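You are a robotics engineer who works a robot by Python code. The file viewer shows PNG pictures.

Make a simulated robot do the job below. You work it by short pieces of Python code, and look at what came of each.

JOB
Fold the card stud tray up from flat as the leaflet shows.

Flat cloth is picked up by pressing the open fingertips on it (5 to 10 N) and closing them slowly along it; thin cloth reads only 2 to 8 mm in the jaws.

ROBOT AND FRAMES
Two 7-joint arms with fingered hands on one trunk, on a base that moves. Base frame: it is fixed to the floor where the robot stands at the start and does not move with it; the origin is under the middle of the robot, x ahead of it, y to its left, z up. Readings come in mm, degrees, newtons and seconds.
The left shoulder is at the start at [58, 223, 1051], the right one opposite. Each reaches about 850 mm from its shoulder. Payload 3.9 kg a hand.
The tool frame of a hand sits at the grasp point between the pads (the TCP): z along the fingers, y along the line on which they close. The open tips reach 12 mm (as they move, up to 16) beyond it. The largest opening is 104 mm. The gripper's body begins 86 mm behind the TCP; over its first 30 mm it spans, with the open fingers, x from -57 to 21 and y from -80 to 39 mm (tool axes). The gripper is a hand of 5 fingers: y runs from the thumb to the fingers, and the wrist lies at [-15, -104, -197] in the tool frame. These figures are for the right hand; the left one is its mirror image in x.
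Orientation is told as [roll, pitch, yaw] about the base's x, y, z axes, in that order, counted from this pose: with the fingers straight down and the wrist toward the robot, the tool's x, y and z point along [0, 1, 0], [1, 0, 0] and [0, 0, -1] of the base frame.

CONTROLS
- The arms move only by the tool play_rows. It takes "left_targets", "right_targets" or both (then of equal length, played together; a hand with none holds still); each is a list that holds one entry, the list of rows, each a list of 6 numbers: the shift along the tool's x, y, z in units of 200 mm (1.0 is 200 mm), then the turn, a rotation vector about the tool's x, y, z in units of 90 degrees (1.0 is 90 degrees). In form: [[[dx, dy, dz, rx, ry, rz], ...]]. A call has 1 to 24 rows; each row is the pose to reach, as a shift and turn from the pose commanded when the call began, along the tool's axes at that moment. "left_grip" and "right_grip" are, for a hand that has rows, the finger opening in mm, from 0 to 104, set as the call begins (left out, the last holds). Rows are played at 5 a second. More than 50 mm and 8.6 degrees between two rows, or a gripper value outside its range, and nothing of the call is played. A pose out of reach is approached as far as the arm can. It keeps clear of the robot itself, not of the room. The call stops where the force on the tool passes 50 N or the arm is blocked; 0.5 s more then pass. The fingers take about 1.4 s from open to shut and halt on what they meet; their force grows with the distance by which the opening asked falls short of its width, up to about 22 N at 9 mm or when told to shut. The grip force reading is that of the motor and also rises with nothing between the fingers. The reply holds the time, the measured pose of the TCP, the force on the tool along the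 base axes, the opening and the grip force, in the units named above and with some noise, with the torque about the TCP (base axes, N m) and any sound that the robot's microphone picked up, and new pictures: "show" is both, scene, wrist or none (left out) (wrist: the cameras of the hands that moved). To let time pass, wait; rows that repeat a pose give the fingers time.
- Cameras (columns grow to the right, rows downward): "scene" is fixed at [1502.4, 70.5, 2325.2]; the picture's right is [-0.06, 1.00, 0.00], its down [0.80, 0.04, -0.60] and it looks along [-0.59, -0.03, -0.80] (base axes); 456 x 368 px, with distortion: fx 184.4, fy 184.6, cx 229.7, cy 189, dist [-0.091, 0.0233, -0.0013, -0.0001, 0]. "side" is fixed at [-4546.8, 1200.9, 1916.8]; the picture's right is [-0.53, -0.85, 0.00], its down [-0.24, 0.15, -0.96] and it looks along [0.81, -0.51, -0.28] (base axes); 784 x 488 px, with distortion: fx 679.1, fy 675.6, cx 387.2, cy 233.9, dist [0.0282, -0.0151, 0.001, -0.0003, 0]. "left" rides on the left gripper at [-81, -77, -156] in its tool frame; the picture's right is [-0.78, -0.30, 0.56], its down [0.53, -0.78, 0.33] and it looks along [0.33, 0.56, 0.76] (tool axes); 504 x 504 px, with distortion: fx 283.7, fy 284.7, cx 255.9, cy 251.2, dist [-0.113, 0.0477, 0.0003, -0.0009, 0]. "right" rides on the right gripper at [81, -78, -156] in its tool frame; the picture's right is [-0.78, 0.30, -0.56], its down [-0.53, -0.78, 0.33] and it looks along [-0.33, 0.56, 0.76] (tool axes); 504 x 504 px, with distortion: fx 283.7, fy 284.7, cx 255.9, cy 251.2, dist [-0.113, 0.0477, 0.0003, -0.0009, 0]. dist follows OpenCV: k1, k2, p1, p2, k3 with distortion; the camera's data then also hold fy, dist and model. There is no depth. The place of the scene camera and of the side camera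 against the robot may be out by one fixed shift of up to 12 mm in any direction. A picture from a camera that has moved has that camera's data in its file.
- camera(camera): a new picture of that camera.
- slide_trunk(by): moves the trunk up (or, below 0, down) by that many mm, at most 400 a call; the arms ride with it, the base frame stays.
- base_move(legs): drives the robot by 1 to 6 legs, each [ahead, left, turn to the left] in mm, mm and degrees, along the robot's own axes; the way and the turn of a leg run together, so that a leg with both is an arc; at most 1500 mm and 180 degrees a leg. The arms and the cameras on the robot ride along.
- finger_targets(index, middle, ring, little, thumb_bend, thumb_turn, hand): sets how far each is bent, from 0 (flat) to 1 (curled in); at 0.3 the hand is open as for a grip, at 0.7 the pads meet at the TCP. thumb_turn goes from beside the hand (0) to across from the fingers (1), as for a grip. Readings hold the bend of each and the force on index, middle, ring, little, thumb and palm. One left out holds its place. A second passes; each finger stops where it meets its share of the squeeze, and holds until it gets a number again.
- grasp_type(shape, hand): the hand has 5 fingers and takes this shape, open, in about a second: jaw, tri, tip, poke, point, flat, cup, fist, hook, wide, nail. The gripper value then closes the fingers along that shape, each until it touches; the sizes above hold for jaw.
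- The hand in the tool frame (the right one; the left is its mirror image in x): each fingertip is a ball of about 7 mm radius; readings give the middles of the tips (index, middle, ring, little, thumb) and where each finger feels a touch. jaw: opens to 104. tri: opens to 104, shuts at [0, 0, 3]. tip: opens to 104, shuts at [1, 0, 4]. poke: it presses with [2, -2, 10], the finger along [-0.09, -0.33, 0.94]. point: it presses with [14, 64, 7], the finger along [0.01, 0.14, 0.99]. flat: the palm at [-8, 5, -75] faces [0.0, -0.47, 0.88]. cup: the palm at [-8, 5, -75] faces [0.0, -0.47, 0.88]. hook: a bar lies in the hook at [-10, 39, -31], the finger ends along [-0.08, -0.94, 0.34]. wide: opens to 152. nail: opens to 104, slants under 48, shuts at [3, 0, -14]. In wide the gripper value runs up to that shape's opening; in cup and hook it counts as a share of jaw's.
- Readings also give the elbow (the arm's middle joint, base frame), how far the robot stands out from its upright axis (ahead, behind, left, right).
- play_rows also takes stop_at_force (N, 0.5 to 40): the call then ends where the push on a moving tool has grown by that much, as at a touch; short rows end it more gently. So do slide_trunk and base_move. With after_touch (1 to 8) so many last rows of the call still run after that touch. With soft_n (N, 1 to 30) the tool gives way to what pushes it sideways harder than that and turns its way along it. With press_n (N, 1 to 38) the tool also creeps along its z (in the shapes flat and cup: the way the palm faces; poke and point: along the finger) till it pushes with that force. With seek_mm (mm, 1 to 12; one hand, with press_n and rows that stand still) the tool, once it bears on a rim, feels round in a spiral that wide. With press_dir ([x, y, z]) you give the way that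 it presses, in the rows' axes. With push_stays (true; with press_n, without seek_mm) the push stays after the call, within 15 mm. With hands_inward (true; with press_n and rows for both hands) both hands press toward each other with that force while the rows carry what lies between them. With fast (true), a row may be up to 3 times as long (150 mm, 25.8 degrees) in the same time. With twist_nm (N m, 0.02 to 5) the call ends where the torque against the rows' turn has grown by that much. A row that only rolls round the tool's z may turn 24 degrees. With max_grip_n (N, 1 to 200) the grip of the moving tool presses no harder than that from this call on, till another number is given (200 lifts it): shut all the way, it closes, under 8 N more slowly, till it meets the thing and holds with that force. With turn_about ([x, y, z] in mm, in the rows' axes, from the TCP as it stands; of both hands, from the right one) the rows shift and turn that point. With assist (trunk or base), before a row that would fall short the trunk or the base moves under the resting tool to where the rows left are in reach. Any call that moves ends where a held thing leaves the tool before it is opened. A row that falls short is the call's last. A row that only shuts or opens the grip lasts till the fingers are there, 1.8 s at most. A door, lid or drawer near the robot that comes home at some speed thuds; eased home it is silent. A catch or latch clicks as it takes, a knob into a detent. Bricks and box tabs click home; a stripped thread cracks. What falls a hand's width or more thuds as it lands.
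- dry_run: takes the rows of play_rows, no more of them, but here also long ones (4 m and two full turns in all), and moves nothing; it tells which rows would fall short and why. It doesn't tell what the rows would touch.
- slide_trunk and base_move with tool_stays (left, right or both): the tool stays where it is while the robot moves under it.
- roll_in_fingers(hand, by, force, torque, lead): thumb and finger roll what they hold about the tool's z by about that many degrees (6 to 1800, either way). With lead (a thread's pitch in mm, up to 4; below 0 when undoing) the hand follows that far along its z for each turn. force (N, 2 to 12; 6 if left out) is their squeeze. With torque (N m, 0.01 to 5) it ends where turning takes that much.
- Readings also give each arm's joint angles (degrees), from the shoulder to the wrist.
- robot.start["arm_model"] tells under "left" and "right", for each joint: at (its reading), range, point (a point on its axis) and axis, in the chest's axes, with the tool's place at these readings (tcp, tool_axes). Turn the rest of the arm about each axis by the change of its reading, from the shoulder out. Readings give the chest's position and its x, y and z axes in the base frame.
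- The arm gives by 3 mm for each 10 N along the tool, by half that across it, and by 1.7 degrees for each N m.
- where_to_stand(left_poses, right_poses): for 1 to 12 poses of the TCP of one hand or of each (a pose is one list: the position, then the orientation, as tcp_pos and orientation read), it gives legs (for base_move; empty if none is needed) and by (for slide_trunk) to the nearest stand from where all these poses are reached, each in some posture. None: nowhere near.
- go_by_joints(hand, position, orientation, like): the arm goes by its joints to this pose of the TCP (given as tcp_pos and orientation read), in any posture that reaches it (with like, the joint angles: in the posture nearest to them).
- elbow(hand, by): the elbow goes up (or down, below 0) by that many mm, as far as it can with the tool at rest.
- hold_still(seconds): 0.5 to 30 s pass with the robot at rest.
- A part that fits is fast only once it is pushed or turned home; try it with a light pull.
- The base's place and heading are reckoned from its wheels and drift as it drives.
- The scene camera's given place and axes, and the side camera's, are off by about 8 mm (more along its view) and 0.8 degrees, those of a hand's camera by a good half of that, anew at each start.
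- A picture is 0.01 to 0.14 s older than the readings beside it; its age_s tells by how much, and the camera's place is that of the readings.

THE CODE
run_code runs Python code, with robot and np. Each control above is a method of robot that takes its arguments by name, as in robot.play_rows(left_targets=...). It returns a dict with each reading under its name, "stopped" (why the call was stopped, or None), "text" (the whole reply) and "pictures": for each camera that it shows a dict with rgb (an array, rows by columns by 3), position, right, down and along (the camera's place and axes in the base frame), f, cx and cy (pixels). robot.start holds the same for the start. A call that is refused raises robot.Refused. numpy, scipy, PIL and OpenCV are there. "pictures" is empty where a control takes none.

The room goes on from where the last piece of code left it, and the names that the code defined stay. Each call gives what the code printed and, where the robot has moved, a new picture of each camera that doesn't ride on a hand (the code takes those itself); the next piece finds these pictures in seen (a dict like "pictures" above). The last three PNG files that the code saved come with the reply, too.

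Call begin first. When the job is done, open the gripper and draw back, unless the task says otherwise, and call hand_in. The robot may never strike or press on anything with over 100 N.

Request:
begin()

```text
The code runs in /workdir/runs/start0.
clock: 0.0
left_tcp_pos: [474.7, 361.1, 1015.5]
left_orientation: [-0.1, 0.1, 0.0]
left_contact_force: [0.4, -0.1, 0.5]
left_ft_torque: [0.0, 0.0, 0.01]
left_opening: 103.9
left_grasp_force: 0.0
left_shape: jaw
left_bend: [0.3, 0.3, 0.3, 0.3, 0.3, 0.97]
left_finger forces: [0.0, 0.0, 0.0, 0.1, 0.0, 0.0]
left_fingertips: [[-6.2, 57.6, 3.3], [10.3, 59.8, 4.6], [28.7, 59.9, 0.1], [42.4, 56.8, -19.2], [0.4, -59.1, 2.3]]
left_joint angles: [70.1, 58.4, -15.5, 112.8, 66.4, -110.4, 29.4]
left_elbow: [220.7, 497.2, 981.1]
right_tcp_pos: [573.4, -167.9, 1037.3]
right_orientation: [-0.2, 0.1, 0.0]
right_contact_force: [0.0, -0.1, 0.0]
right_ft_torque: [-0.02, 0.02, -0.02]
right_opening: 103.7
right_grasp_force: 0.0
right_shape: jaw
right_bend: [0.3, 0.3, 0.3, 0.3, 0.3, 0.97]
right_finger forces: [0.0, 0.1, 0.0, 0.0, 0.1, 0.0]
right_fingertips: [[5.0, 58.3, 3.2], [-10.8, 58.8, 4.0], [-28.2, 59.5, -0.2], [-42.9, 57.1, -18.9], [0.7, -58.9, 1.7]]
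right_joint angles: [101.8, 35.8, -58.4, 96.5, -116.9, 101.4, -129.8]
right_elbow: [332.7, -400.2, 1072.1]
trunk travel left (down, up): [-175.0, 216.0]
robot x, y, heading: [-2.8, -1.3, 0.0]
stands out: [648.0, 423.0, 579.0, 479.0]
chest position: [21.1, 0.1, 1056.9]
chest axes: [[0.9857, -0.0001, -0.1685], [0.0, 1.0, -0.0008], [0.1685, 0.0008, 0.9857]]
at 0 s; pictures: scene, side
```

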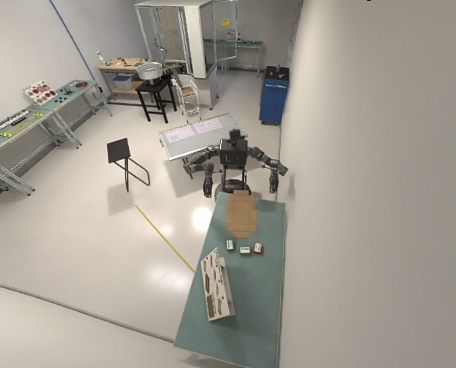

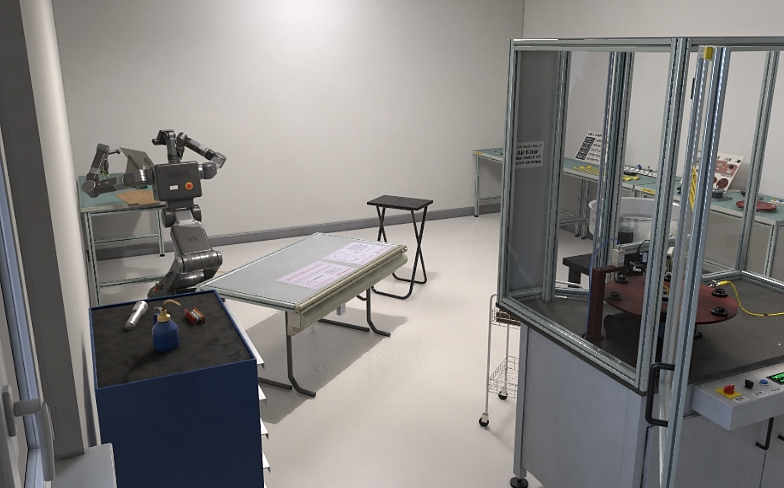

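```python
from PIL import Image
import cv2
def save(img,name,scale=1):
    im=Image.fromarray(img)
    if scale!=1: im=im.resize((int(im.width*scale),int(im.height*scale)),Image.LANCZOS)
    im.save(name)
print(robot.start.keys())
print(robot.start['arm_model'])
L=robot.camera(camera='left'); R=robot.camera(camera='right')
print(L['text'])
save(L['pictures']['left']['rgb'],'L.png',2); save(R['pictures']['right']['rgb'],'R.png',2)
S=robot.camera(camera='scene')['pictures']['scene']
print({k:v for k,v in S.items() if k!='rgb'})
save(S['rgb'][160:368,160:320],'S.png',6)
```

```text
dict_keys(['stopped', 'text', 'clock', 'left_tcp_pos', 'left_orientation', 'left_contact_force', 'left_ft_torque', 'left_opening', 'left_grasp_force', 'left_shape', 'left_bend', 'left_finger forces', 'left_fingertips', 'left_joint angles', 'left_elbow', 'right_tcp_pos', 'right_orientation', 'right_contact_force', 'right_ft_torque', 'right_opening', 'right_grasp_force', 'right_shape', 'right_bend', 'right_finger forces', 'right_fingertips', 'right_joint angles', 'right_elbow', 'trunk travel left (down, up)', 'robot x, y, heading', 'stands out', 'chest position', 'chest axes', 'pictures', 'arm_model'])
{'left': {'at': [70.14, 58.4, -15.5, 112.83, 66.44, -110.4, 29.42], 'range': [[-66.0, 170.0], [-23.0, 147.0], [-147.0, 147.0], [2.0, 144.0], [-164.0, 164.0], [-115.0, 115.0], [-172.0, 172.0]], 'point': [[37.8, 152.7, 0.5], [37.7, 222.2, 0.5], [86.2, 305.9, -16.8], [210.1, 498.5, -40.6], [253.0, 468.5, 43.2], [316.0, 373.9, 214.6], [356.0, 373.9, 176.9]], 'axis': [[0.0001, -1.0, -0.0008], [0.3379, -0.0007, 0.9412], [-0.4931, -0.8519, 0.1764], [0.6822, -0.5044, -0.5293], [-0.3063, 0.4602, -0.8333], [-0.3359, -0.8713, -0.3577], [-0.7281, -0.0007, 0.6855]], 'slides': [False, False, False, False, False,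 False, False], 'tcp': [452.3, 359.0, 37.8], 'tool_axes': [[-0.0009, 1.0, 0.0001], [0.9856, 0.0008, 0.169], [0.169, 0.0003, -0.9856]]}, 'right': {'at': [101.82, 35.76, -58.41, 96.52, -116.91, 101.39, -129.8], 'range': [[-66.0, 170.0], [-23.0, 147.0], [-147.0, 147.0], [2.0, 144.0], [-164.0, 164.0], [-115.0, 115.0], [-172.0, 172.0]], 'point': [[37.8, -154.4, 0.2], [37.8, -223.9, 0.2], [115.8, -281.4, 16.6], [305.5, -401.6, 67.3], [349.8, -338.8, 129.5], [408.6, -184.0, 251.4], [448.7, -184.0, 213.7]], 'axis': [[0.0001, -1.0, -0.0008], [0.2069, 0.0008, -0.9784], [0.794, -0.5844, 0.1674], [-0.4757, -0.4257, 0.7697], [0.286, 0.7527, 0.593], [-0.5264, 0.6405, -0.5591], [0.7284, 0.0006, -0.6851]], 'slides': [False, False, False, False, False, False, False], 'tcp': [545.0, -168.9, 74.7], 'tool_axes': [[-0.0001, 1.0, 0.0008], [0.9855, 0.0, 0.1694], [0.1694, 0.0008, -0.9855]]}}
taken
{'position': array([1502.4,   70.5, 2325.2]), 'right': array([-0.0558,  0.9984,  0.    ]), 'down': array([ 0.802 ,  0.0449, -0.5957]), 'along': array([-0.5947, -0.0333, -0.8032]), 'f': 184.4, 'cx': 229.7, 'cy': 189.0, 'fy': 184.6, 'dist': array([-0.091 ,  0.0233, -0.0013, -0.0001,  0.    ]), 'model': 'radial', 'age_s': 0.14}
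at 0 s; pictures: L.png, R.png, S.png
```

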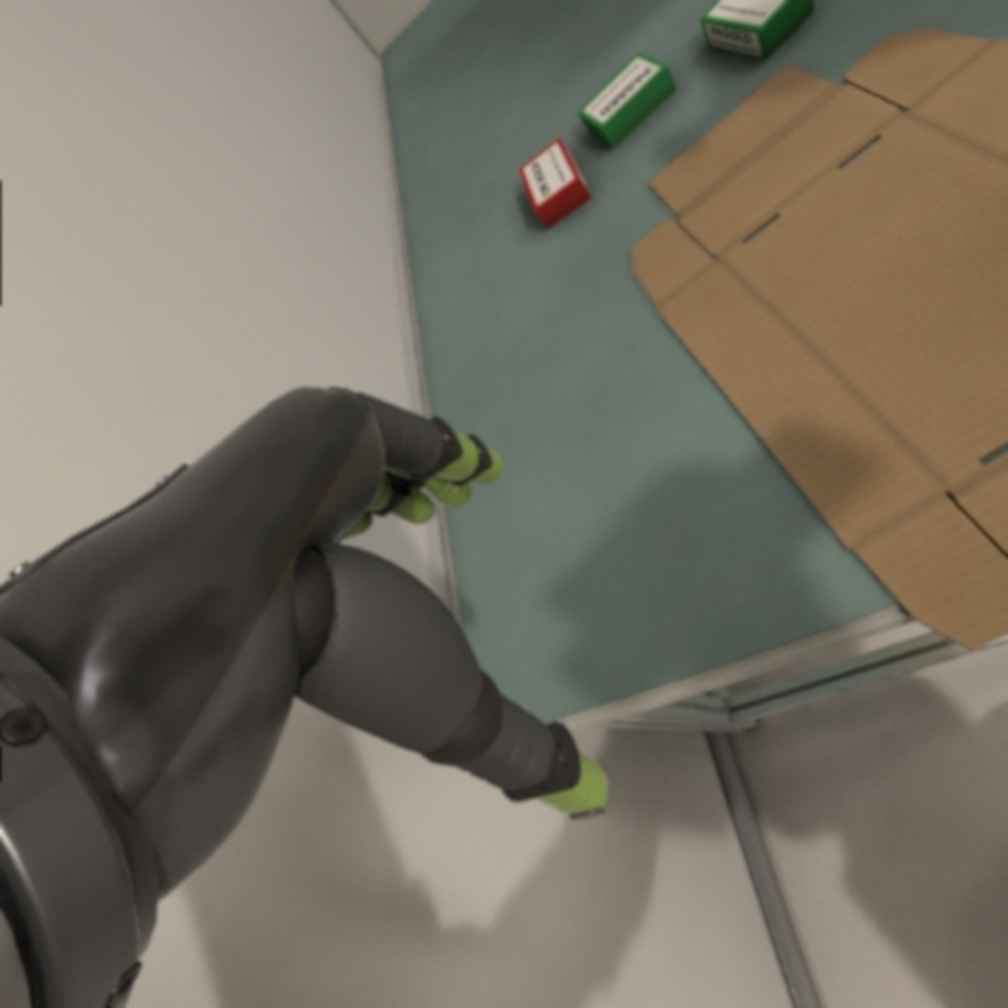

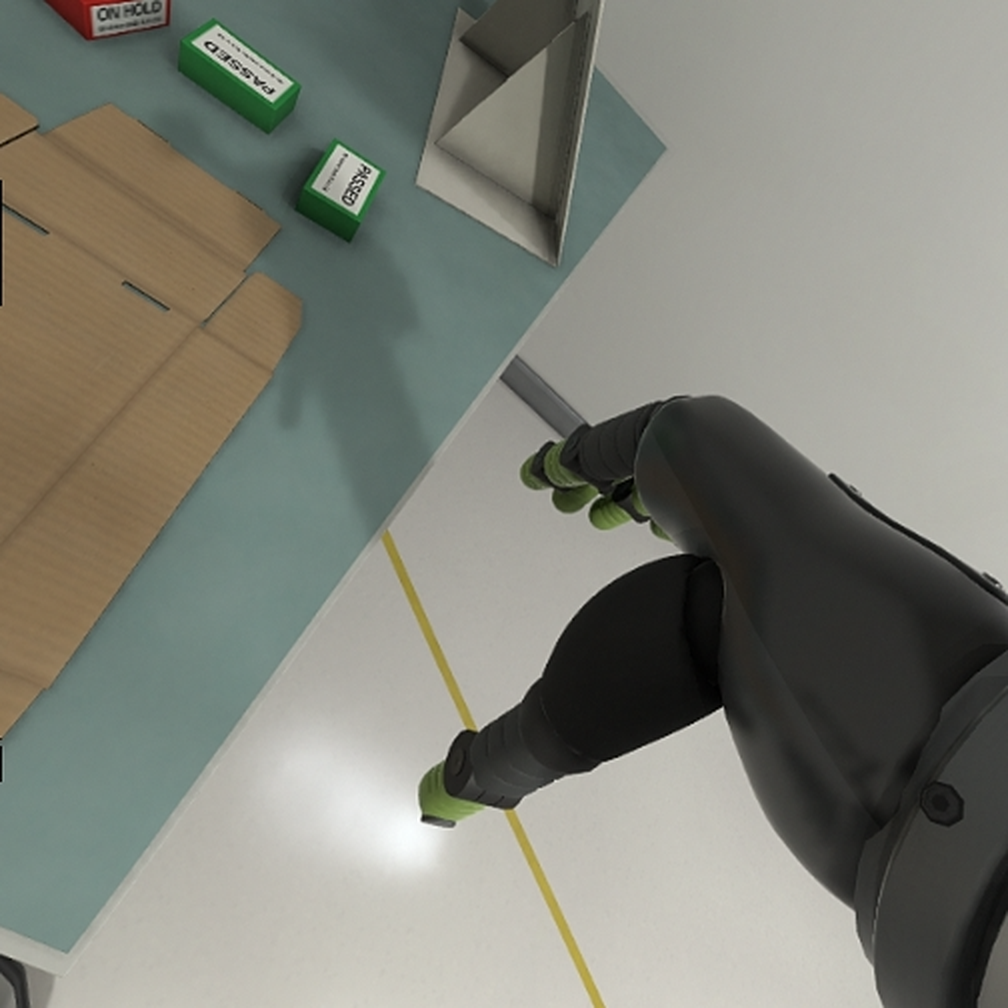

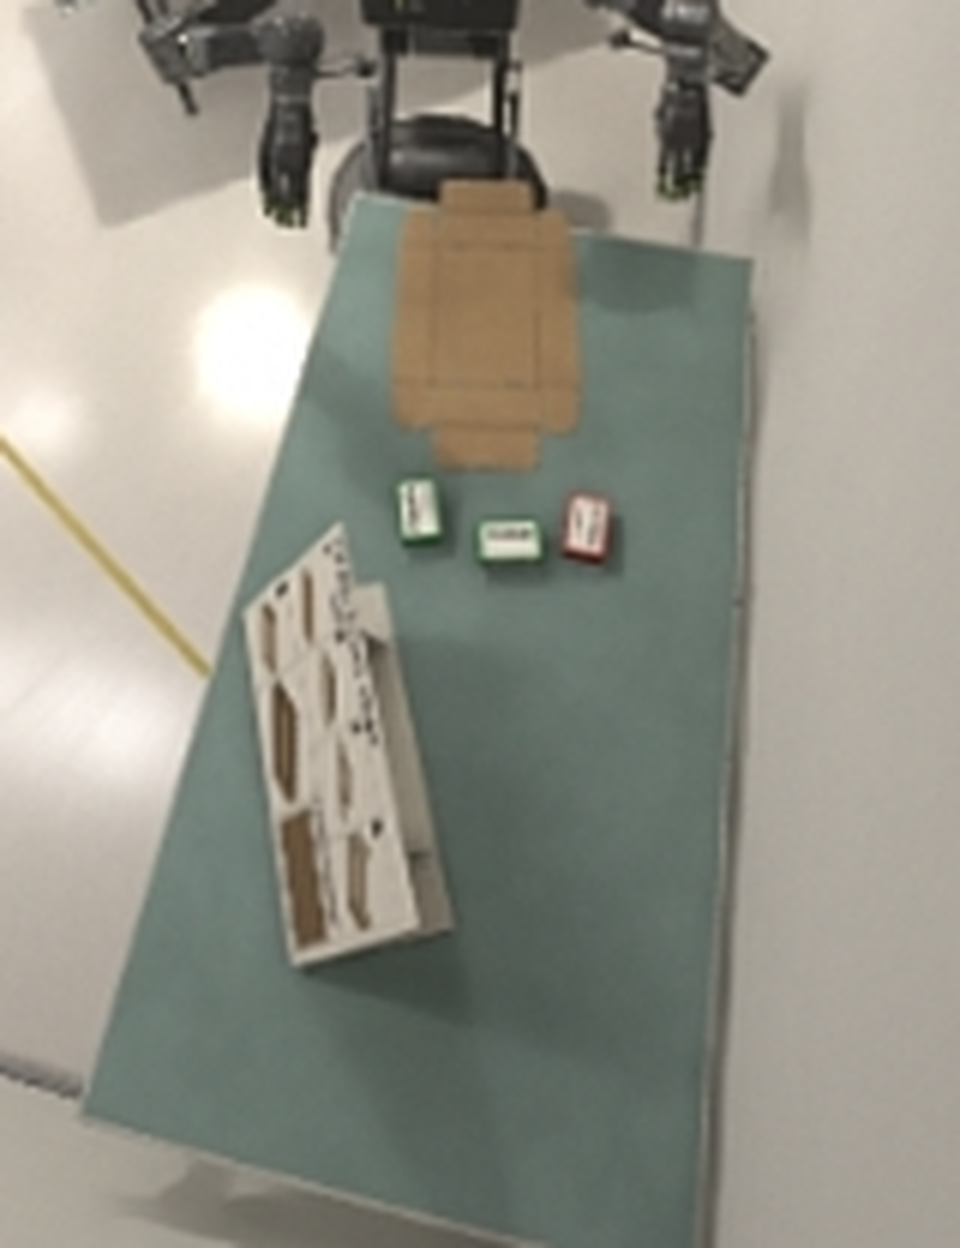

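```python
from scipy.spatial.transform import Rotation as Rot
from scipy.optimize import least_squares
np.set_printoptions(precision=1,suppress=True,linewidth=160)
def Kof(p): return np.array([[p['f'],0,p['cx']],[0,p.get('fy',p['f']),p['cy']],[0,0,1.]])
def Rc(p): return np.array([p['right'],p['down'],p['along']],float)
def ray(p,u,v):
    x=cv2.undistortPointsIter(np.array([[[u,v]]],float),Kof(p),np.array(p['dist'],float),None,None,(cv2.TERM_CRITERIA_COUNT|cv2.TERM_CRITERIA_EPS,100,1e-9))[0,0]
    d=Rc(p).T@np.array([x[0],x[1],1.]); return np.array(p['position'],float),d/np.linalg.norm(d)
def onz(p,u,v,z):
    o,d=ray(p,u,v); return o+d*(z-o[2])/d[2]
def proj(p,P):
    P=np.atleast_2d(np.array(P,float)); c=(P-p['position'])@Rc(p).T
    x=c[:,0]/c[:,2]; y=c[:,1]/c[:,2]; k1,k2,p1,p2,k3=p['dist']; r2=x*x+y*y
    f=1+k1*r2+k2*r2*r2+k3*r2**3
    xd=x*f+2*p1*x*y+p2*(r2+2*x*x); yd=y*f+p1*(r2+2*y*y)+2*p2*x*y
    uv=np.stack([p['f']*xd+p['cx'],p.get('fy',p['f'])*yd+p['cy']],1); uv[c[:,2]<=1]=-1e4
    return uv
def tri(obs):
    A=np.zeros((3,3));b=np.zeros(3)
    for p,u,v in obs:
        o,d=ray(p,u,v); M=np.eye(3)-np.outer(d,d); A+=M;b+=M@o
    P=np.linalg.solve(A,b)
    return P,[float(np.linalg.norm(np.cross(P-ray(p,u,v)[0],ray(p,u,v)[1])).round(1)) for p,u,v in obs]
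L0=L['pictures']['left'];R0=R['pictures']['right'];S0=S
for a,b in [((846,79),(37,127)),((791,67),(111,103)),((716,257),None)]:
    pass
# far-left tip of the end flap, far-right tip
print(tri([(L0,651/2,185/2),(R0,111/2,103/2)]))
print(tri([(L0,791/2,67/2),(R0,280/2,230/2)]))
print(tri([(L0,906/2,108/2),(R0,205/2,323/2)]))
print(tri([(L0,880/2,137/2),(R0,168/2,307/2)]))
print(tri([(L0,840/2,166/2),(R0,124/2,283/2)]))
print(tri([(L0,778/2,215/2),(R0,47/2,232/2)]))
```

```text
(array([880.5, 189. , 800.9]), [0.7, 0.7])
(array([881.9,  38.3, 801.8]), [2.5, 2.5])
(array([755.7,  26.3, 804.6]), [1.2, 1.2])
(array([748.6,  51.3, 804.6]), [0.7, 0.7])
(array([746.8,  83.2, 804.6]), [2.6, 2.6])
(array([746.8, 137.6, 803. ]), [1.8, 1.8])
at 0 s; pictures: none, as the robot has not moved
```

```python
def ortho(p,z,x0,x1,y0,y1,s=1.5,grid=50,interp=cv2.INTER_CUBIC):
    # picture: up = +x, left = +y
    xs=np.arange(x1,x0,-1/s); ys=np.arange(y1,y0,-1/s)
    X,Y=np.meshgrid(xs,ys,indexing='ij')
    P=np.stack([X.ravel(),Y.ravel(),np.full(X.size,z)],1)
    uv=proj(p,P).astype(np.float32)
    c=(P-p['position'])@Rc(p).T
    bad=(np.hypot(c[:,0],c[:,1])>1.7*c[:,2]); uv[bad]=-100
    im=cv2.remap(p['rgb'],uv[:,0].reshape(X.shape),uv[:,1].reshape(X.shape),interp).copy()
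    if grid:
        for x in range(int(np.ceil(x0/grid))*grid,int(x1),grid):
            r=int((x1-x)*s); cv2.line(im,(0,r),(12,r),(255,255,0),1); cv2.putText(im,str(x),(14,r+4),0,0.4,(255,255,0),1)
            for y in range(int(np.ceil(y0/grid))*grid,int(y1),grid):
                cv2.drawMarker(im,(int((y1-y)*s),r),(0,0,255),cv2.MARKER_CROSS,5,1)
        for y in range(int(np.ceil(y0/grid))*grid,int(y1),grid):
            c_=int((y1-y)*s); cv2.putText(im,str(y),(c_-12,12),0,0.4,(255,255,0),1)
    return im
a=ortho(L0,803,250,1050,-150,450,1.3); b=ortho(R0,803,250,1050,-150,450,1.3)
save(np.hstack([a,b]),'o.png')
save(ortho(S0,803,200,1900,-400,600,0.7,100),'o2.png')
for uv in [(340,520),(245,610),(297,967),(417,930),(452,928),(384,585)]:
    print(uv,[onz(S0,160+uv[0]/6,160+uv[1]/6,z) for z in (800,900,1000,1100)])
print(tri([(R0,557/2,265/2),(S0,160+245/6,160+610/6)]))
```

```text
(340, 520) [array([983.1, -68.6, 800. ]), array([1017.1,  -59.5,  900. ]), array([1051.2,  -50.4, 1000. ]), array([1085.2,  -41.2, 1100. ])]
(245, 610) [array([1115.3, -184.7,  800. ]), array([1140.7, -167.9,  900. ]), array([1166.1, -151.2, 1000. ]), array([1191.5, -134.5, 1100. ])]
(297, 967) [array([1520.3,  -68.7,  800. ]), array([1519.2,  -59.6,  900. ]), array([1518. ,  -50.5, 1000. ]), array([1516.8,  -41.4, 1100. ])]
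(417, 930) [array([1474.3,   67.6,  800. ]), array([1476.2,   67.8,  900. ]), array([1478.,   68., 1000.]), array([1479.8,   68.2, 1100. ])]
(452, 928) [array([1470. ,  108.4,  800. ]), array([1472.2,  106. ,  900. ]), array([1474.3,  103.5, 1000. ]), array([1476.4,  101. , 1100. ])]
(384, 585) [array([1070.2,   -0.3,  800. ]), array([1098.5,    4.4,  900. ]), array([1126.9,    9. , 1000. ]), array([1155.2,   13.6, 1100. ])]
(array([1114.5, -192.9,  800.4]), [8.2, 8.2])
at 0 s; pictures: o.png, o2.png
```

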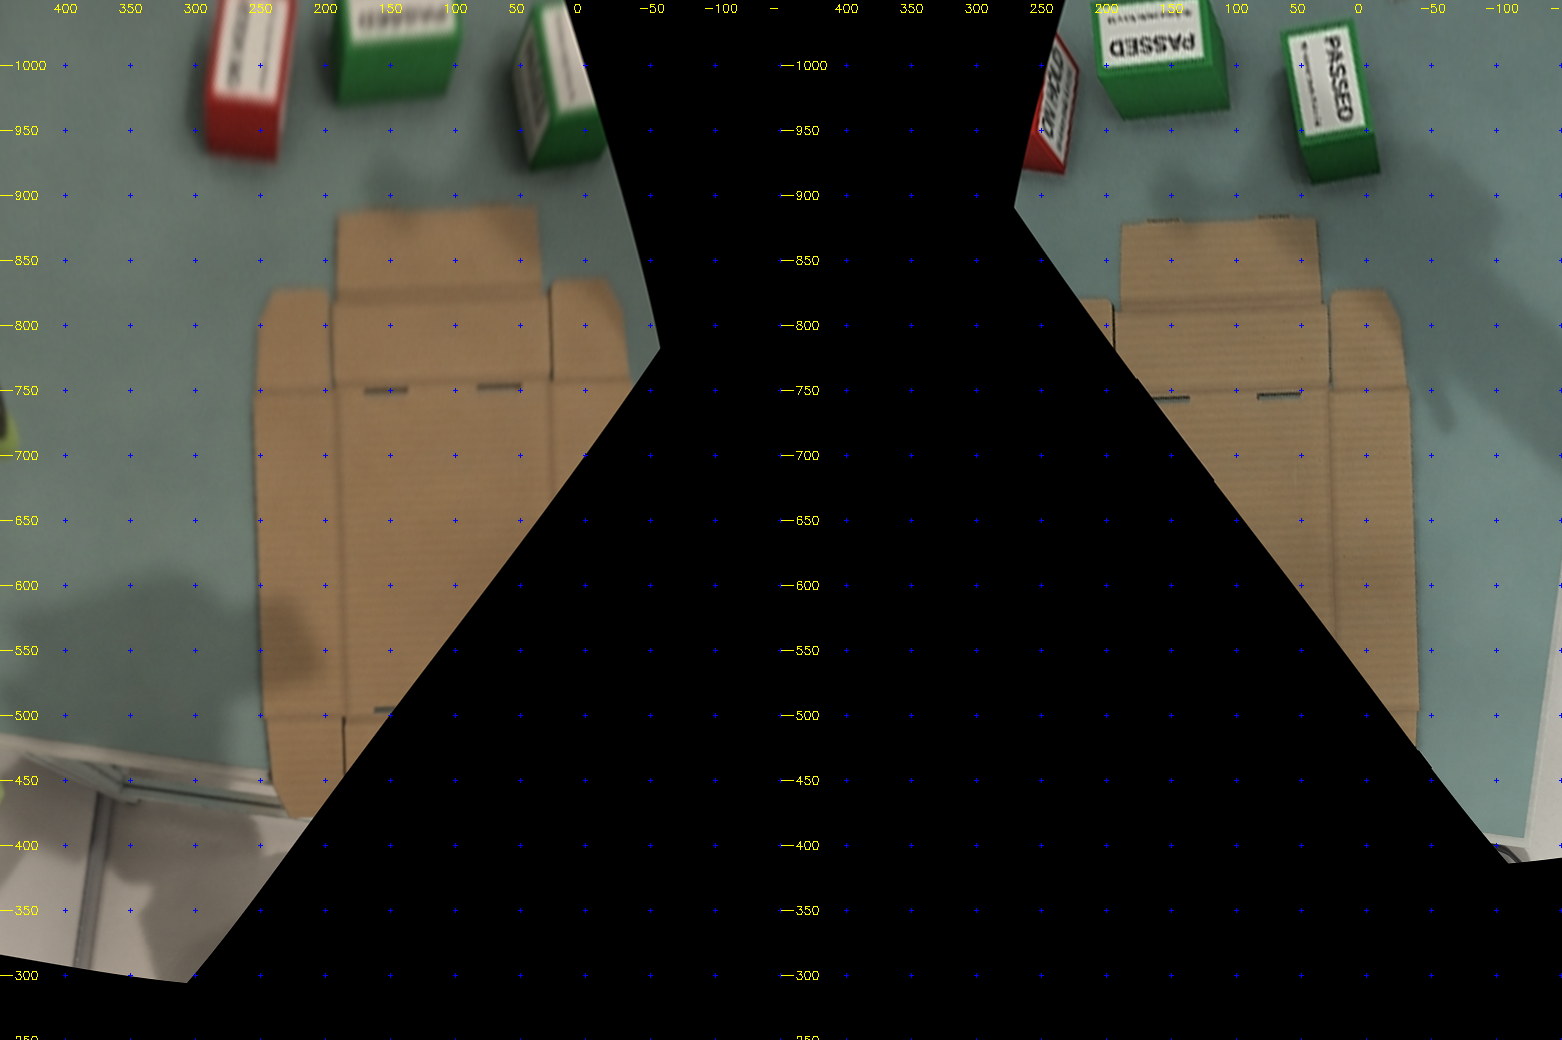

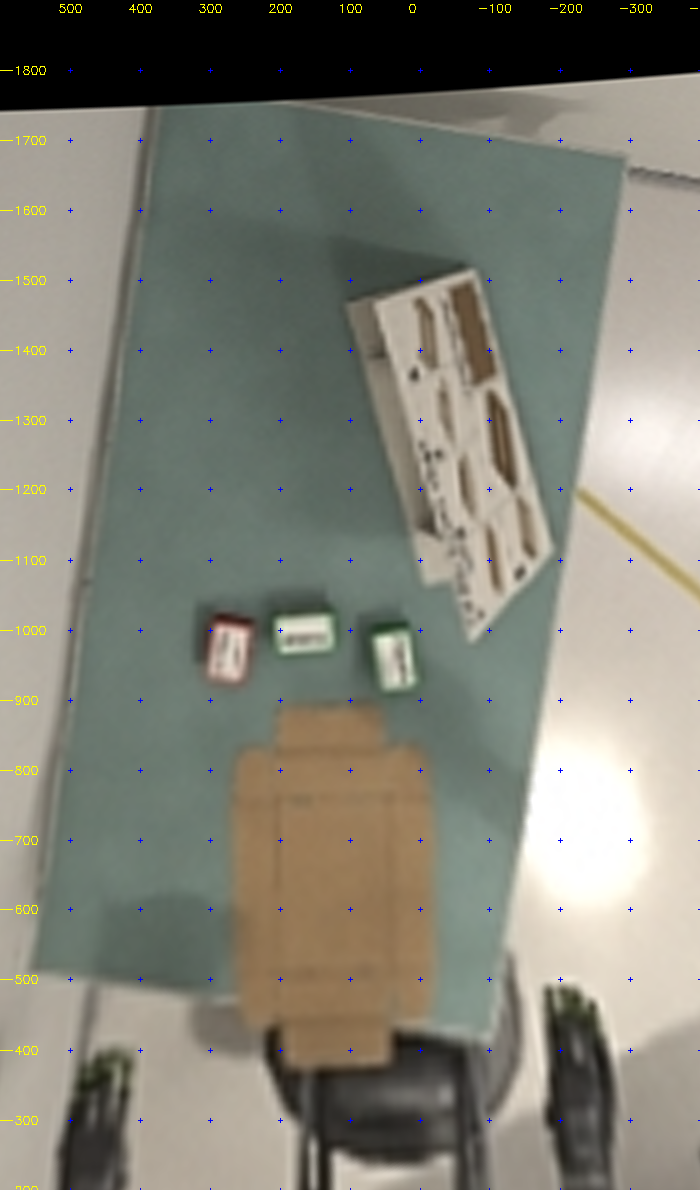

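```python
save(ortho(S0,0,-1500,2000,-2500,900,0.3,250),'o2.png')
for uv in [(128,191),(150,184),(108,141),(127,138),(110,160),(131,157)]:
    print(uv,onz(S0,*uv,0),onz(S0,*uv,700))
for uv in [(160,132),(169,160),(245,133),(230,113)]:
    print(uv,onz(S0,*uv,800))
```

```text
(128, 191) [  -87.2 -1647.4     0. ] [  391.3 -1130.2   700. ]
(150, 184) [ -247. -1328.     0.] [ 279.7 -907.   700. ]
(108, 141) [-1298.7 -2585.3     0. ] [ -455.4 -1785.7   700. ]
(127, 138) [-1402.1 -2209.      0. ] [ -527.7 -1522.7   700. ]
(110, 160) [ -760.8 -2280.5     0. ] [  -79.5 -1572.7   700. ]
(131, 157) [ -853.6 -1898.9     0. ] [ -144.4 -1306.    700. ]
(160, 132) [ -543.  -1001.2   800. ]
(169, 160) [ -11.6 -732.   800. ]
(245, 133) [-571.6  160.1  800. ]
(230, 113) [-1053.9   -68.    800. ]
at 0 s; pictures: o2.png
```

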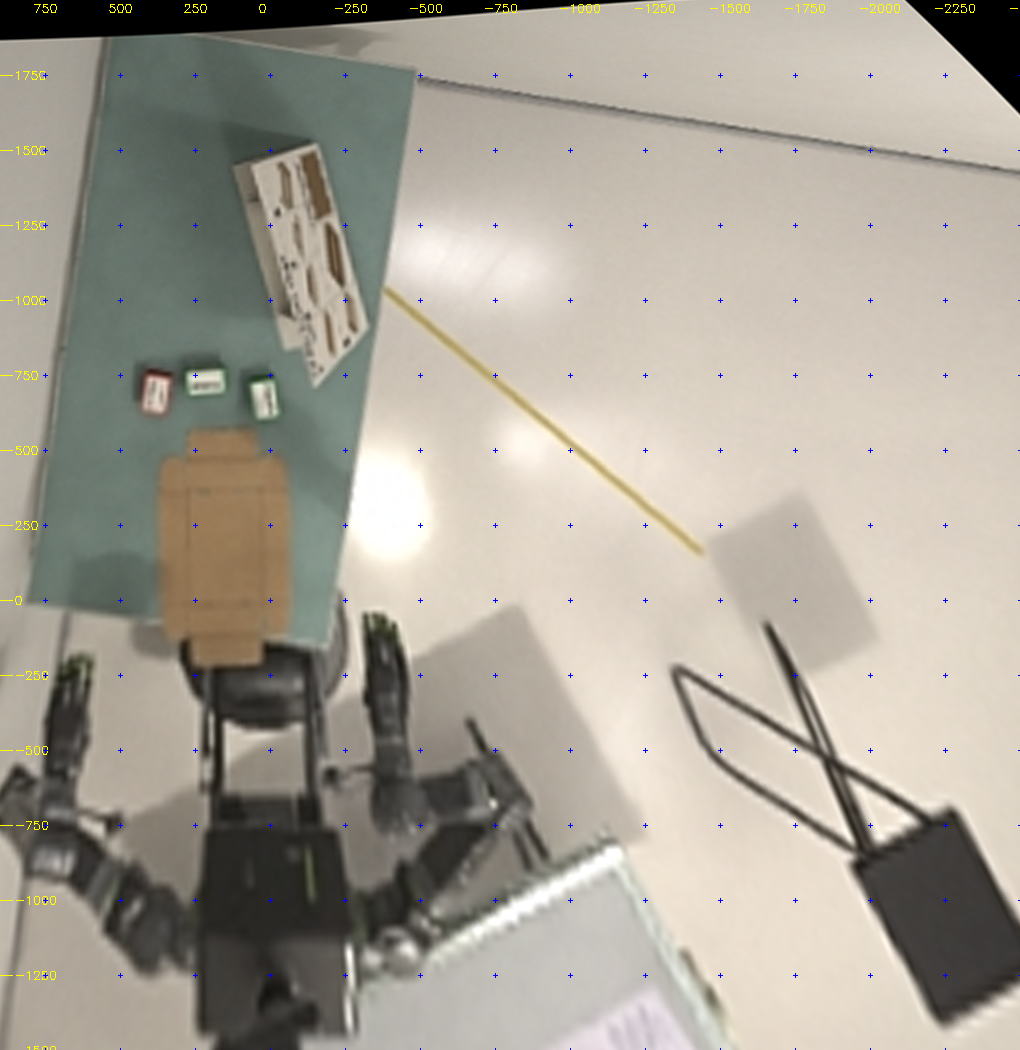

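```python
D0=robot.camera(camera='side')['pictures']['side']
save(D0['rgb'][110:410,60:460],'D.png',3.5)
save(S0['rgb'][100:220,140:300],'S.png',8)
print(tri([(D0,317,233),(S0,169,160)]))
print(tri([(D0,407,247),(S0,160,132)]))
print(tri([(D0,194,288),(S0,245,133)]))
```

```text
(array([-273.1, -877.5,  544.4]), [10.1, 10.1])
(array([ -922.7, -1215.2,   539.3]), [26.2, 26.2])
(array([-906.6,  188.1,  548.9]), [13.9, 13.9])
at 0 s; pictures: D.png, S.png
```

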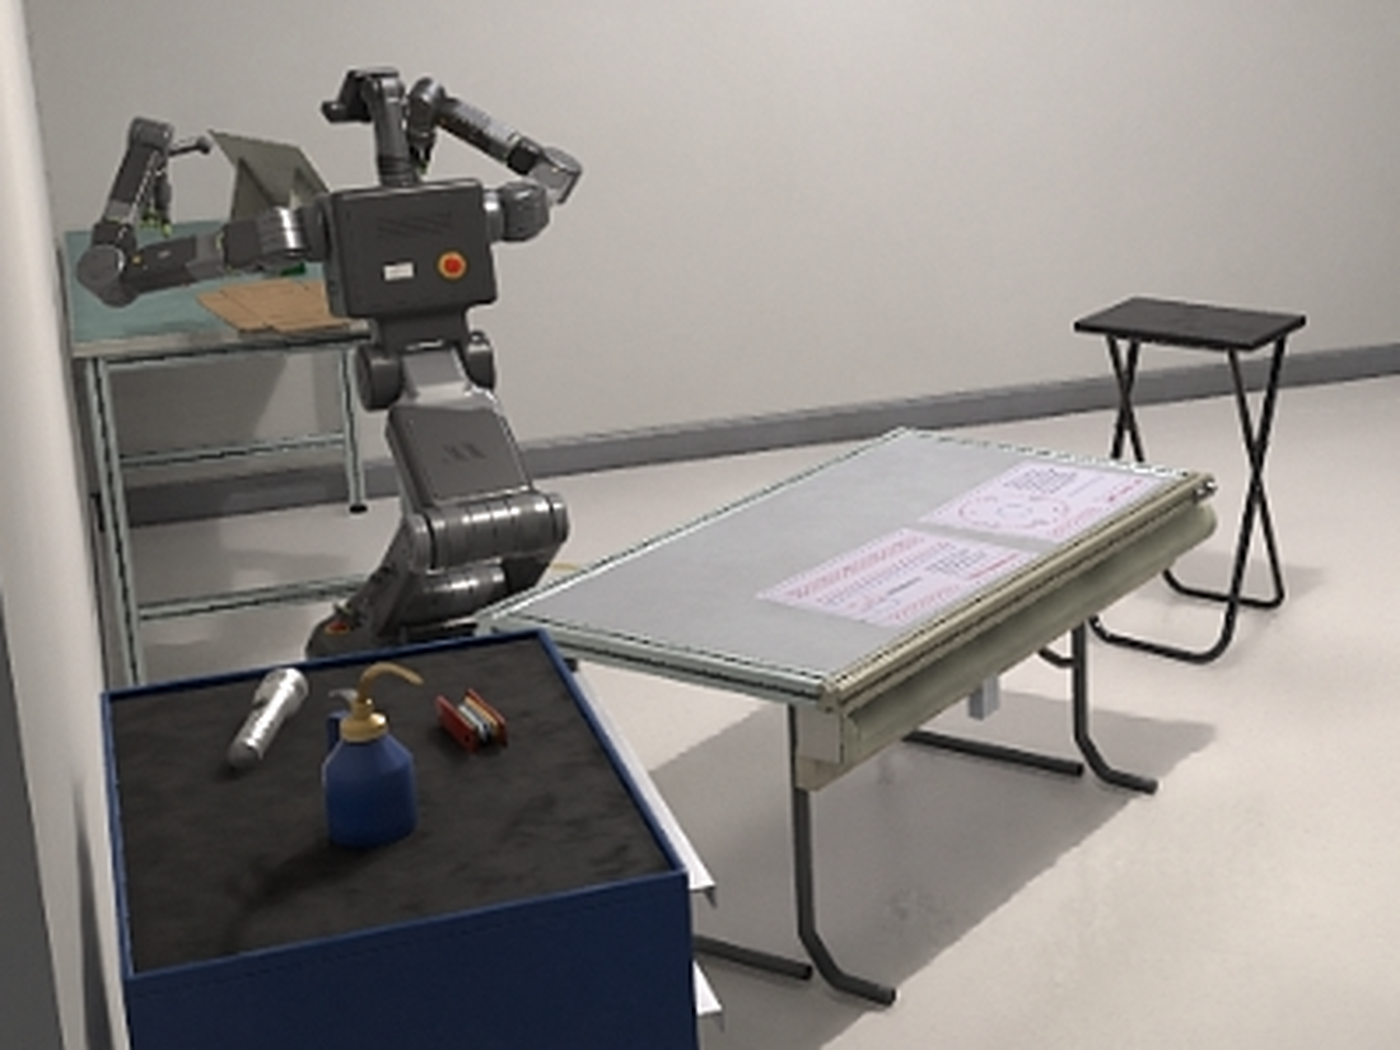

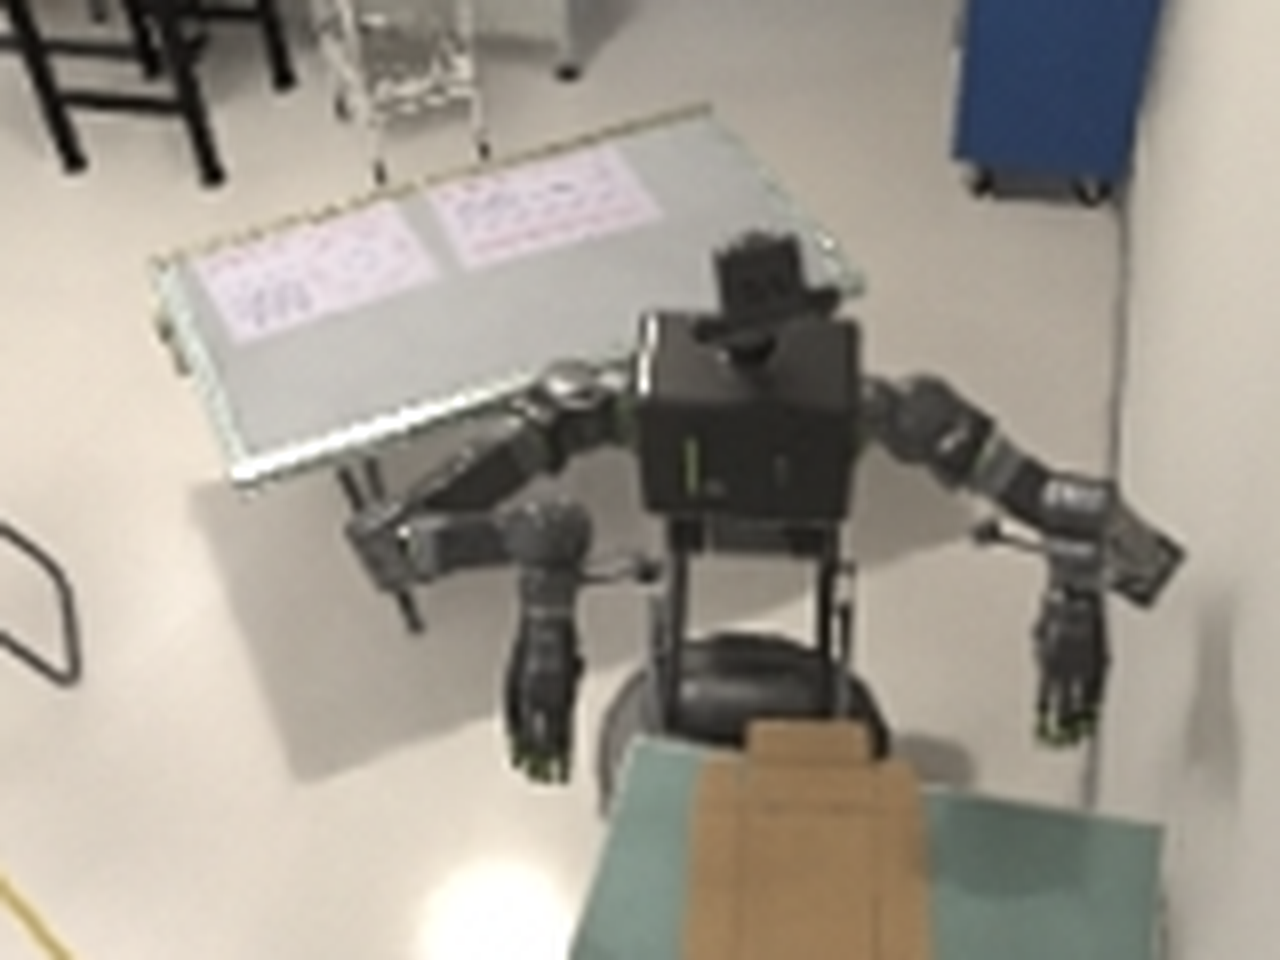

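```python
r=robot.base_move(legs=[[80,-400,0],[200,-220,0]])
print(r['text'])
```

```text
clock: 4.6
left_tcp_pos: [748.8, -261.6, 1014.5]
left_orientation: [-0.1, 0.2, 0.1]
left_contact_force: [0.3, 0.0, 0.7]
left_ft_torque: [0.0, -0.02, -0.01]
left_opening: 103.9
left_grasp_force: 0.1
left_shape: jaw
left_bend: [0.3, 0.3, 0.3, 0.3, 0.3, 0.97]
left_finger forces: [0.0, 0.0, 0.1, 0.0, 0.1, 0.1]
left_fingertips: [[-6.2, 57.6, 3.3], [10.3, 59.8, 4.6], [28.7, 59.9, 0.1], [42.4, 56.8, -19.2], [0.4, -59.1, 2.3]]
left_joint angles: [70.2, 58.3, -15.6, 112.7, 66.5, -110.4, 29.4]
left_elbow: [493.1, -122.7, 978.4]
right_tcp_pos: [845.3, -788.7, 1035.6]
right_orientation: [-0.2, 0.2, 0.0]
right_contact_force: [0.4, 0.0, -0.3]
right_ft_torque: [0.02, 0.0, 0.03]
right_opening: 103.6
right_grasp_force: 0.1
right_shape: jaw
right_bend: [0.3, 0.3, 0.3, 0.3, 0.3, 0.97]
right_finger forces: [0.0, 0.0, 0.0, 0.1, 0.0, 0.0]
right_fingertips: [[5.0, 58.3, 3.2], [-10.8, 58.8, 4.0], [-28.2, 59.5, -0.2], [-42.9, 57.1, -18.9], [0.7, -58.9, 1.7]]
right_joint angles: [101.8, 35.7, -58.5, 96.4, -116.9, 101.4, -129.9]
right_elbow: [608.1, -1022.1, 1071.8]
trunk travel left (down, up): [-175.0, 216.0]
robot x, y, heading: [273.4, -618.5, 0.1]
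stands out: [649.0, 423.0, 579.0, 479.0]
chest position: [294.0, -622.8, 1057.4]
chest axes: [[0.9856, 0.0007, -0.1691], [-0.0008, 1.0, -0.0004], [0.1691, 0.0006, 0.9856]]
at 5 s; pictures: scene, side
```

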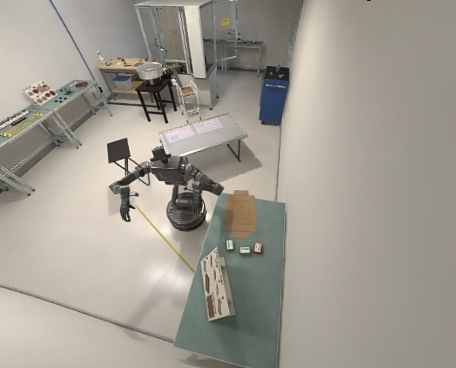

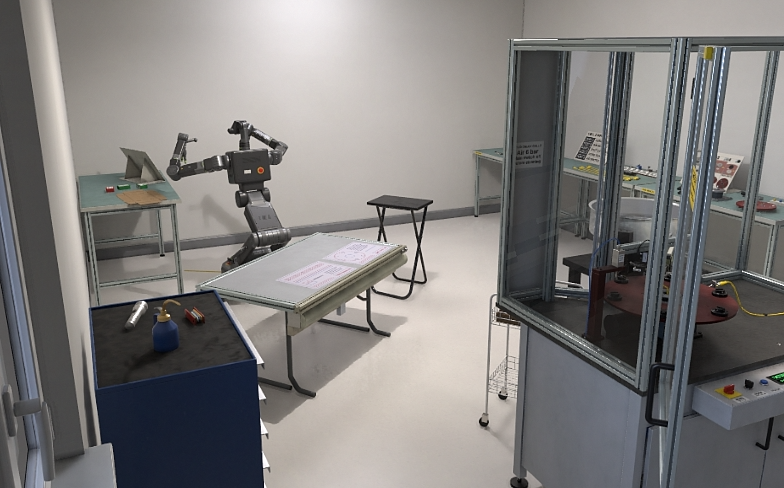

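```python
def brief(r,hands=('left','right')):
    print('t',r['clock'],'stopped:',r['stopped'])
    for h in hands:
        print(' ',h,np.array(r[h+'_tcp_pos']),np.array(r[h+'_orientation']),'F',np.array(r[h+'_contact_force']),'open',r[h+'_opening'],'ff',r[h+'_finger forces'])
    for l in r['text'].split('\n'):
        if any(k in l.lower() for k in ('sound','heard','click','thud','touch','short')): print('   >>',l)
r=robot.base_move(legs=[[370,-300,0],[0,0,90],[0,-370,0]])
brief(r); print(r['robot x, y, heading'])
R=robot.camera(camera='right')['pictures']['right']; save(R['rgb'],'R.png',2)
```

```text
t 13.4 stopped: None
  left [ 636.1 -451.9 1013.9] [-0.2  0.2 92.8] F [-0.2  0.8  0.2] open 103.9 ff [0.0, 0.0, 0.1, 0.1, 0.1, 0.1]
  right [1157.5 -328.2 1036.7] [-0.2  0.1 92.7] F [-0.6  0.9 -0.3] open 103.6 ff [0.1, 0.1, 0.1, 0.0, 0.0, 0.0]
[1023.8, -910.8, 92.7]
at 13 s; pictures: scene, side, R.png
```

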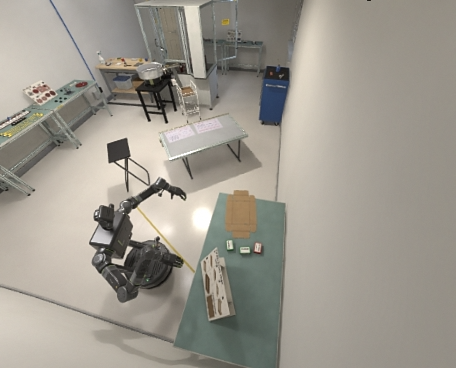

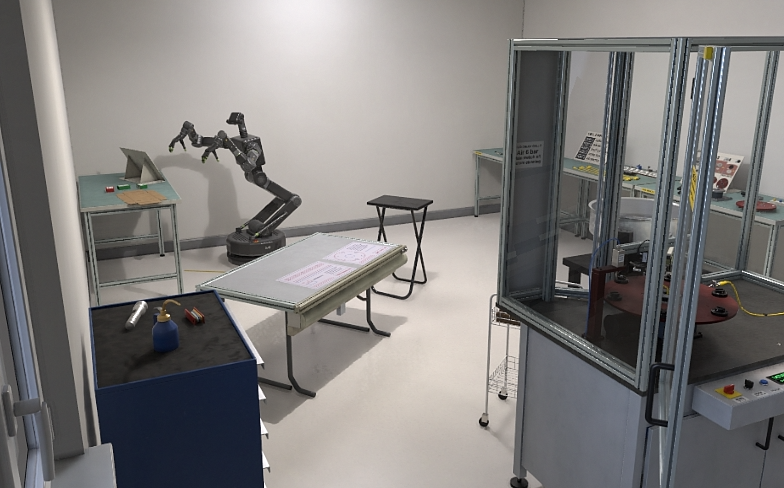

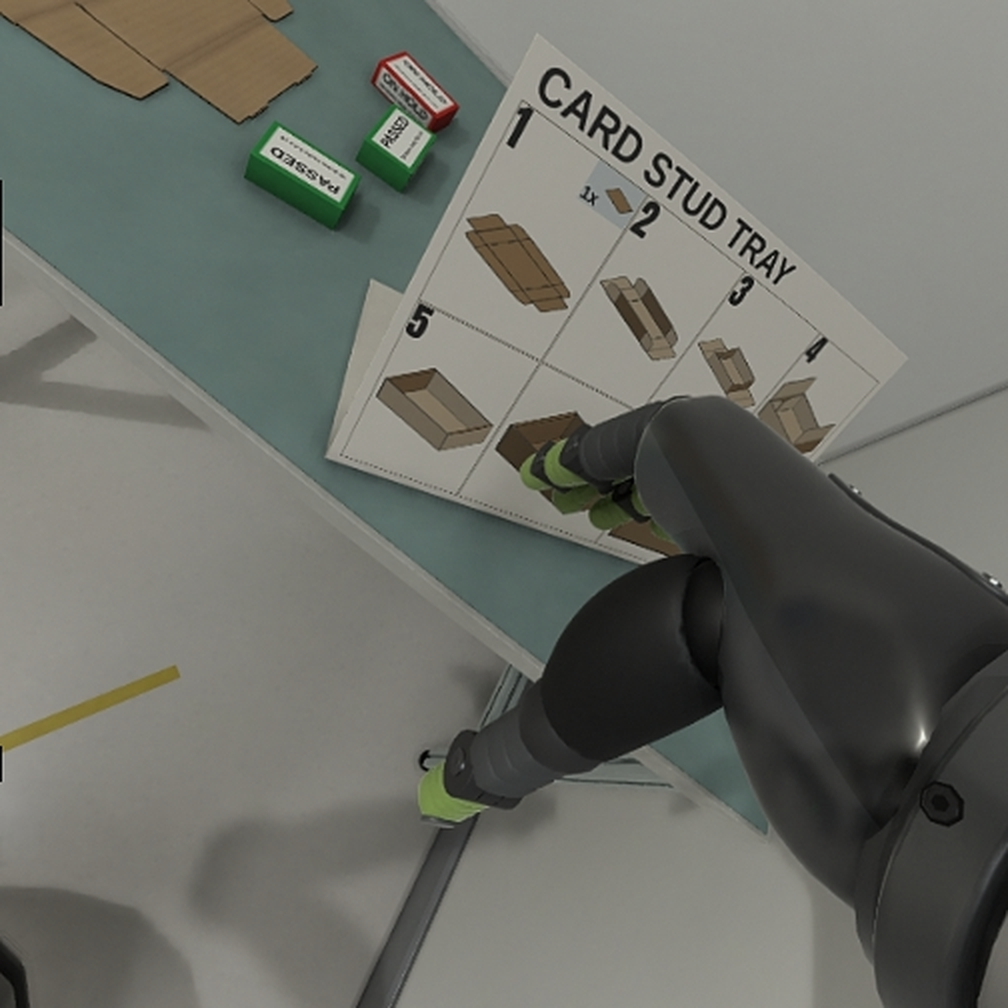

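```python
RZ=np.array([[0,1,0],[1,0,0],[0,0,-1.]]).T
def o2R(o): return Rot.from_euler('xyz',o,degrees=True).as_matrix()@RZ
def R2o(R): return Rot.from_matrix(R@RZ.T).as_euler('xyz',degrees=True)
cmd={}
last=None
def sync(r=None,hands=('left','right')):
    global last
    if r is None: r=robot.hold_still(seconds=0.5)
    last=r
    for h in hands: cmd[h]=(np.array(r[h+'_tcp_pos'],float),o2R(r[h+'_orientation']))
    return r
def rows_for(h,poses):
    p0,R0_=cmd[h]; out=[]
    for p,R in poses:
        out.append(list(R0_.T@(np.array(p)-p0)/200)+list(Rot.from_matrix(R0_.T@R).as_rotvec(degrees=True)/90))
    return [[float(v) for v in row] for row in out]
def interp(a,b,n):
    rv=Rot.from_matrix(a[1].T@b[1]).as_rotvec()
    return [(a[0]+(np.array(b[0])-a[0])*k/n,a[1]@Rot.from_rotvec(rv*k/n).as_matrix()) for k in range(1,n+1)]
def nsteps(a,b,mm,deg):
    return max(1,int(np.ceil(max(np.linalg.norm(np.array(b[0])-a[0])/mm,np.degrees(Rot.from_matrix(a[1].T@b[1]).magnitude())/deg))))
def play(paths,verbose=True,**kw):
    # paths: {hand:[(p,R),...]} of equal length; played in chunks of 24
    global last
    n=len(next(iter(paths.values())))
    for i in range(0,n,24):
        a={h+'_targets':[rows_for(h,P[i:i+24])] for h,P in paths.items()}
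        r=robot.play_rows(**a,**kw); last=r
        if r['stopped']:
            sync(r,tuple(paths)); break
        for h,P in paths.items(): cmd[h]=(np.array(P[i:i+24][-1][0],float),P[i:i+24][-1][1])
    if verbose: brief(r,tuple(paths))
    return r
def asR(o): 
    o=np.array(o,float); return o if o.shape==(3,3) else o2R(o)
def move(left=None,right=None,mm=30,deg=7,**kw):
    T={h:(np.array(t[0],float),cmd[h][1] if t[1] is None else asR(t[1])) for h,t in (('left',left),('right',right)) if t is not None}
    n=max(nsteps(cmd[h],T[h],mm,deg) for h in T)
    return play({h:interp(cmd[h],T[h],n) for h in T},**kw)
def cam(h): return robot.camera(camera=h)['pictures'][h]
sync()
r=move(right=([1400,-330,1010],[0,-25,100]))
R1=cam('right'); save(R1['rgb'],'R.png',2)
```

```text
t 17.0 stopped: None
  right [1400.2 -332.6 1010.7] [  0.1 -25.1 100.1] F [-0.1 -0.4 -0.2] open 103.6 ff [0.0, 0.0, 0.0, 0.0, 0.1, 0.0]
at 17 s; pictures: scene, side, R.png
```

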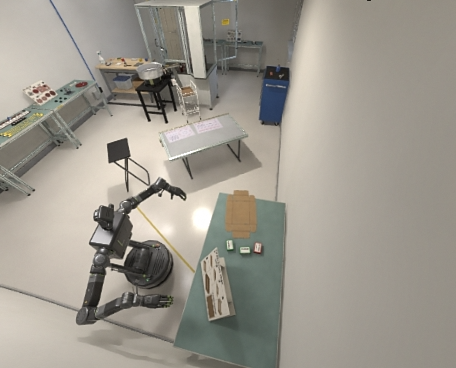

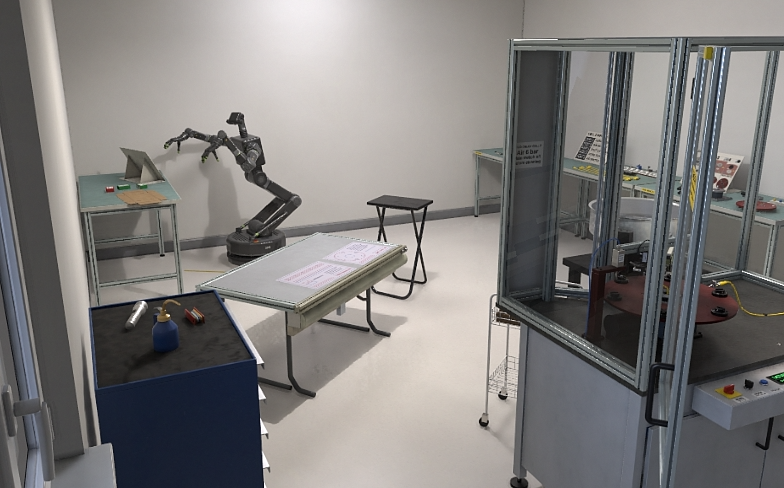

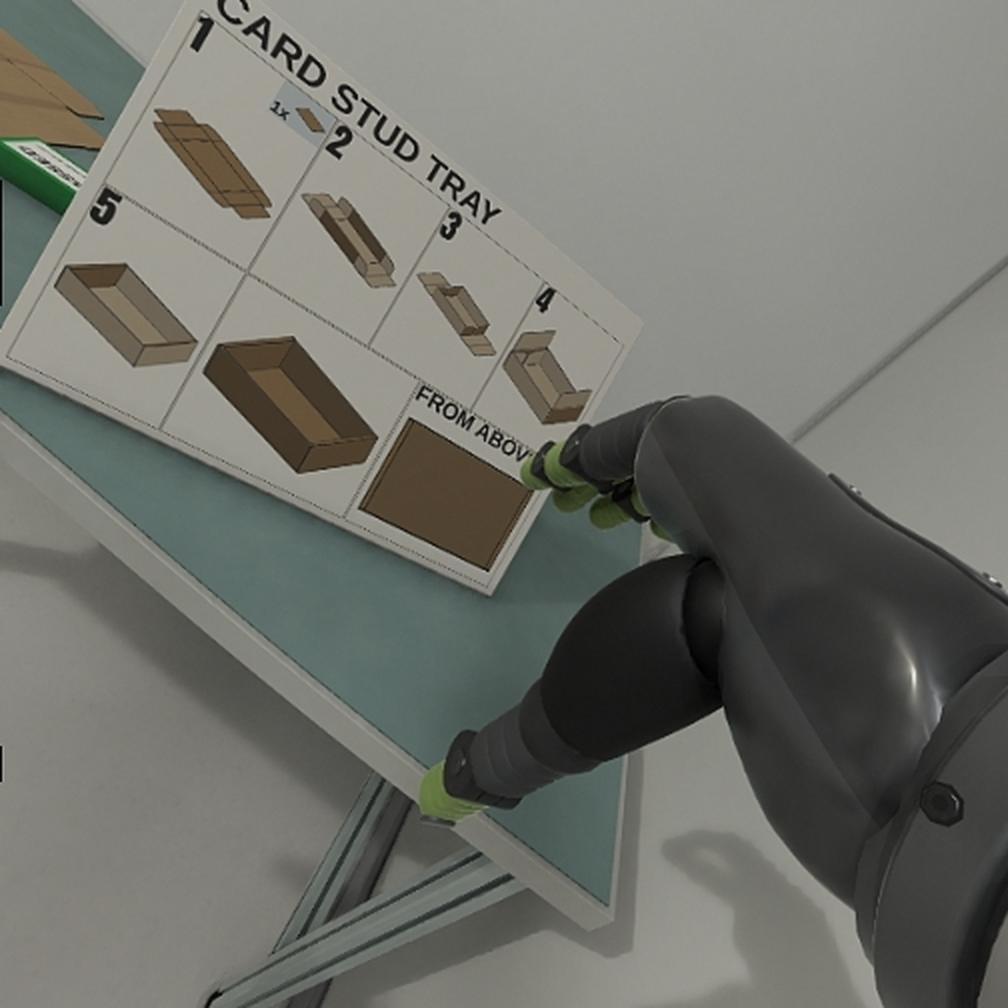

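```python
print(last['right_elbow'])
r=move(right=([1390,-200,1000],[0,-25,100]))
R2=cam('right'); save(R2['rgb'],'R.png',2)
```

```text
[1560.6, -764.8, 1039.5]
t 18.5 stopped: None
  right [1388.2 -201.1  999.2] [  0.  -25.1 100.2] F [ 1.2  0.3 -0.3] open 103.6 ff [0.0, 0.0, 0.0, 0.0, 0.1, 0.0]
at 19 s; pictures: scene, side, R.png
```

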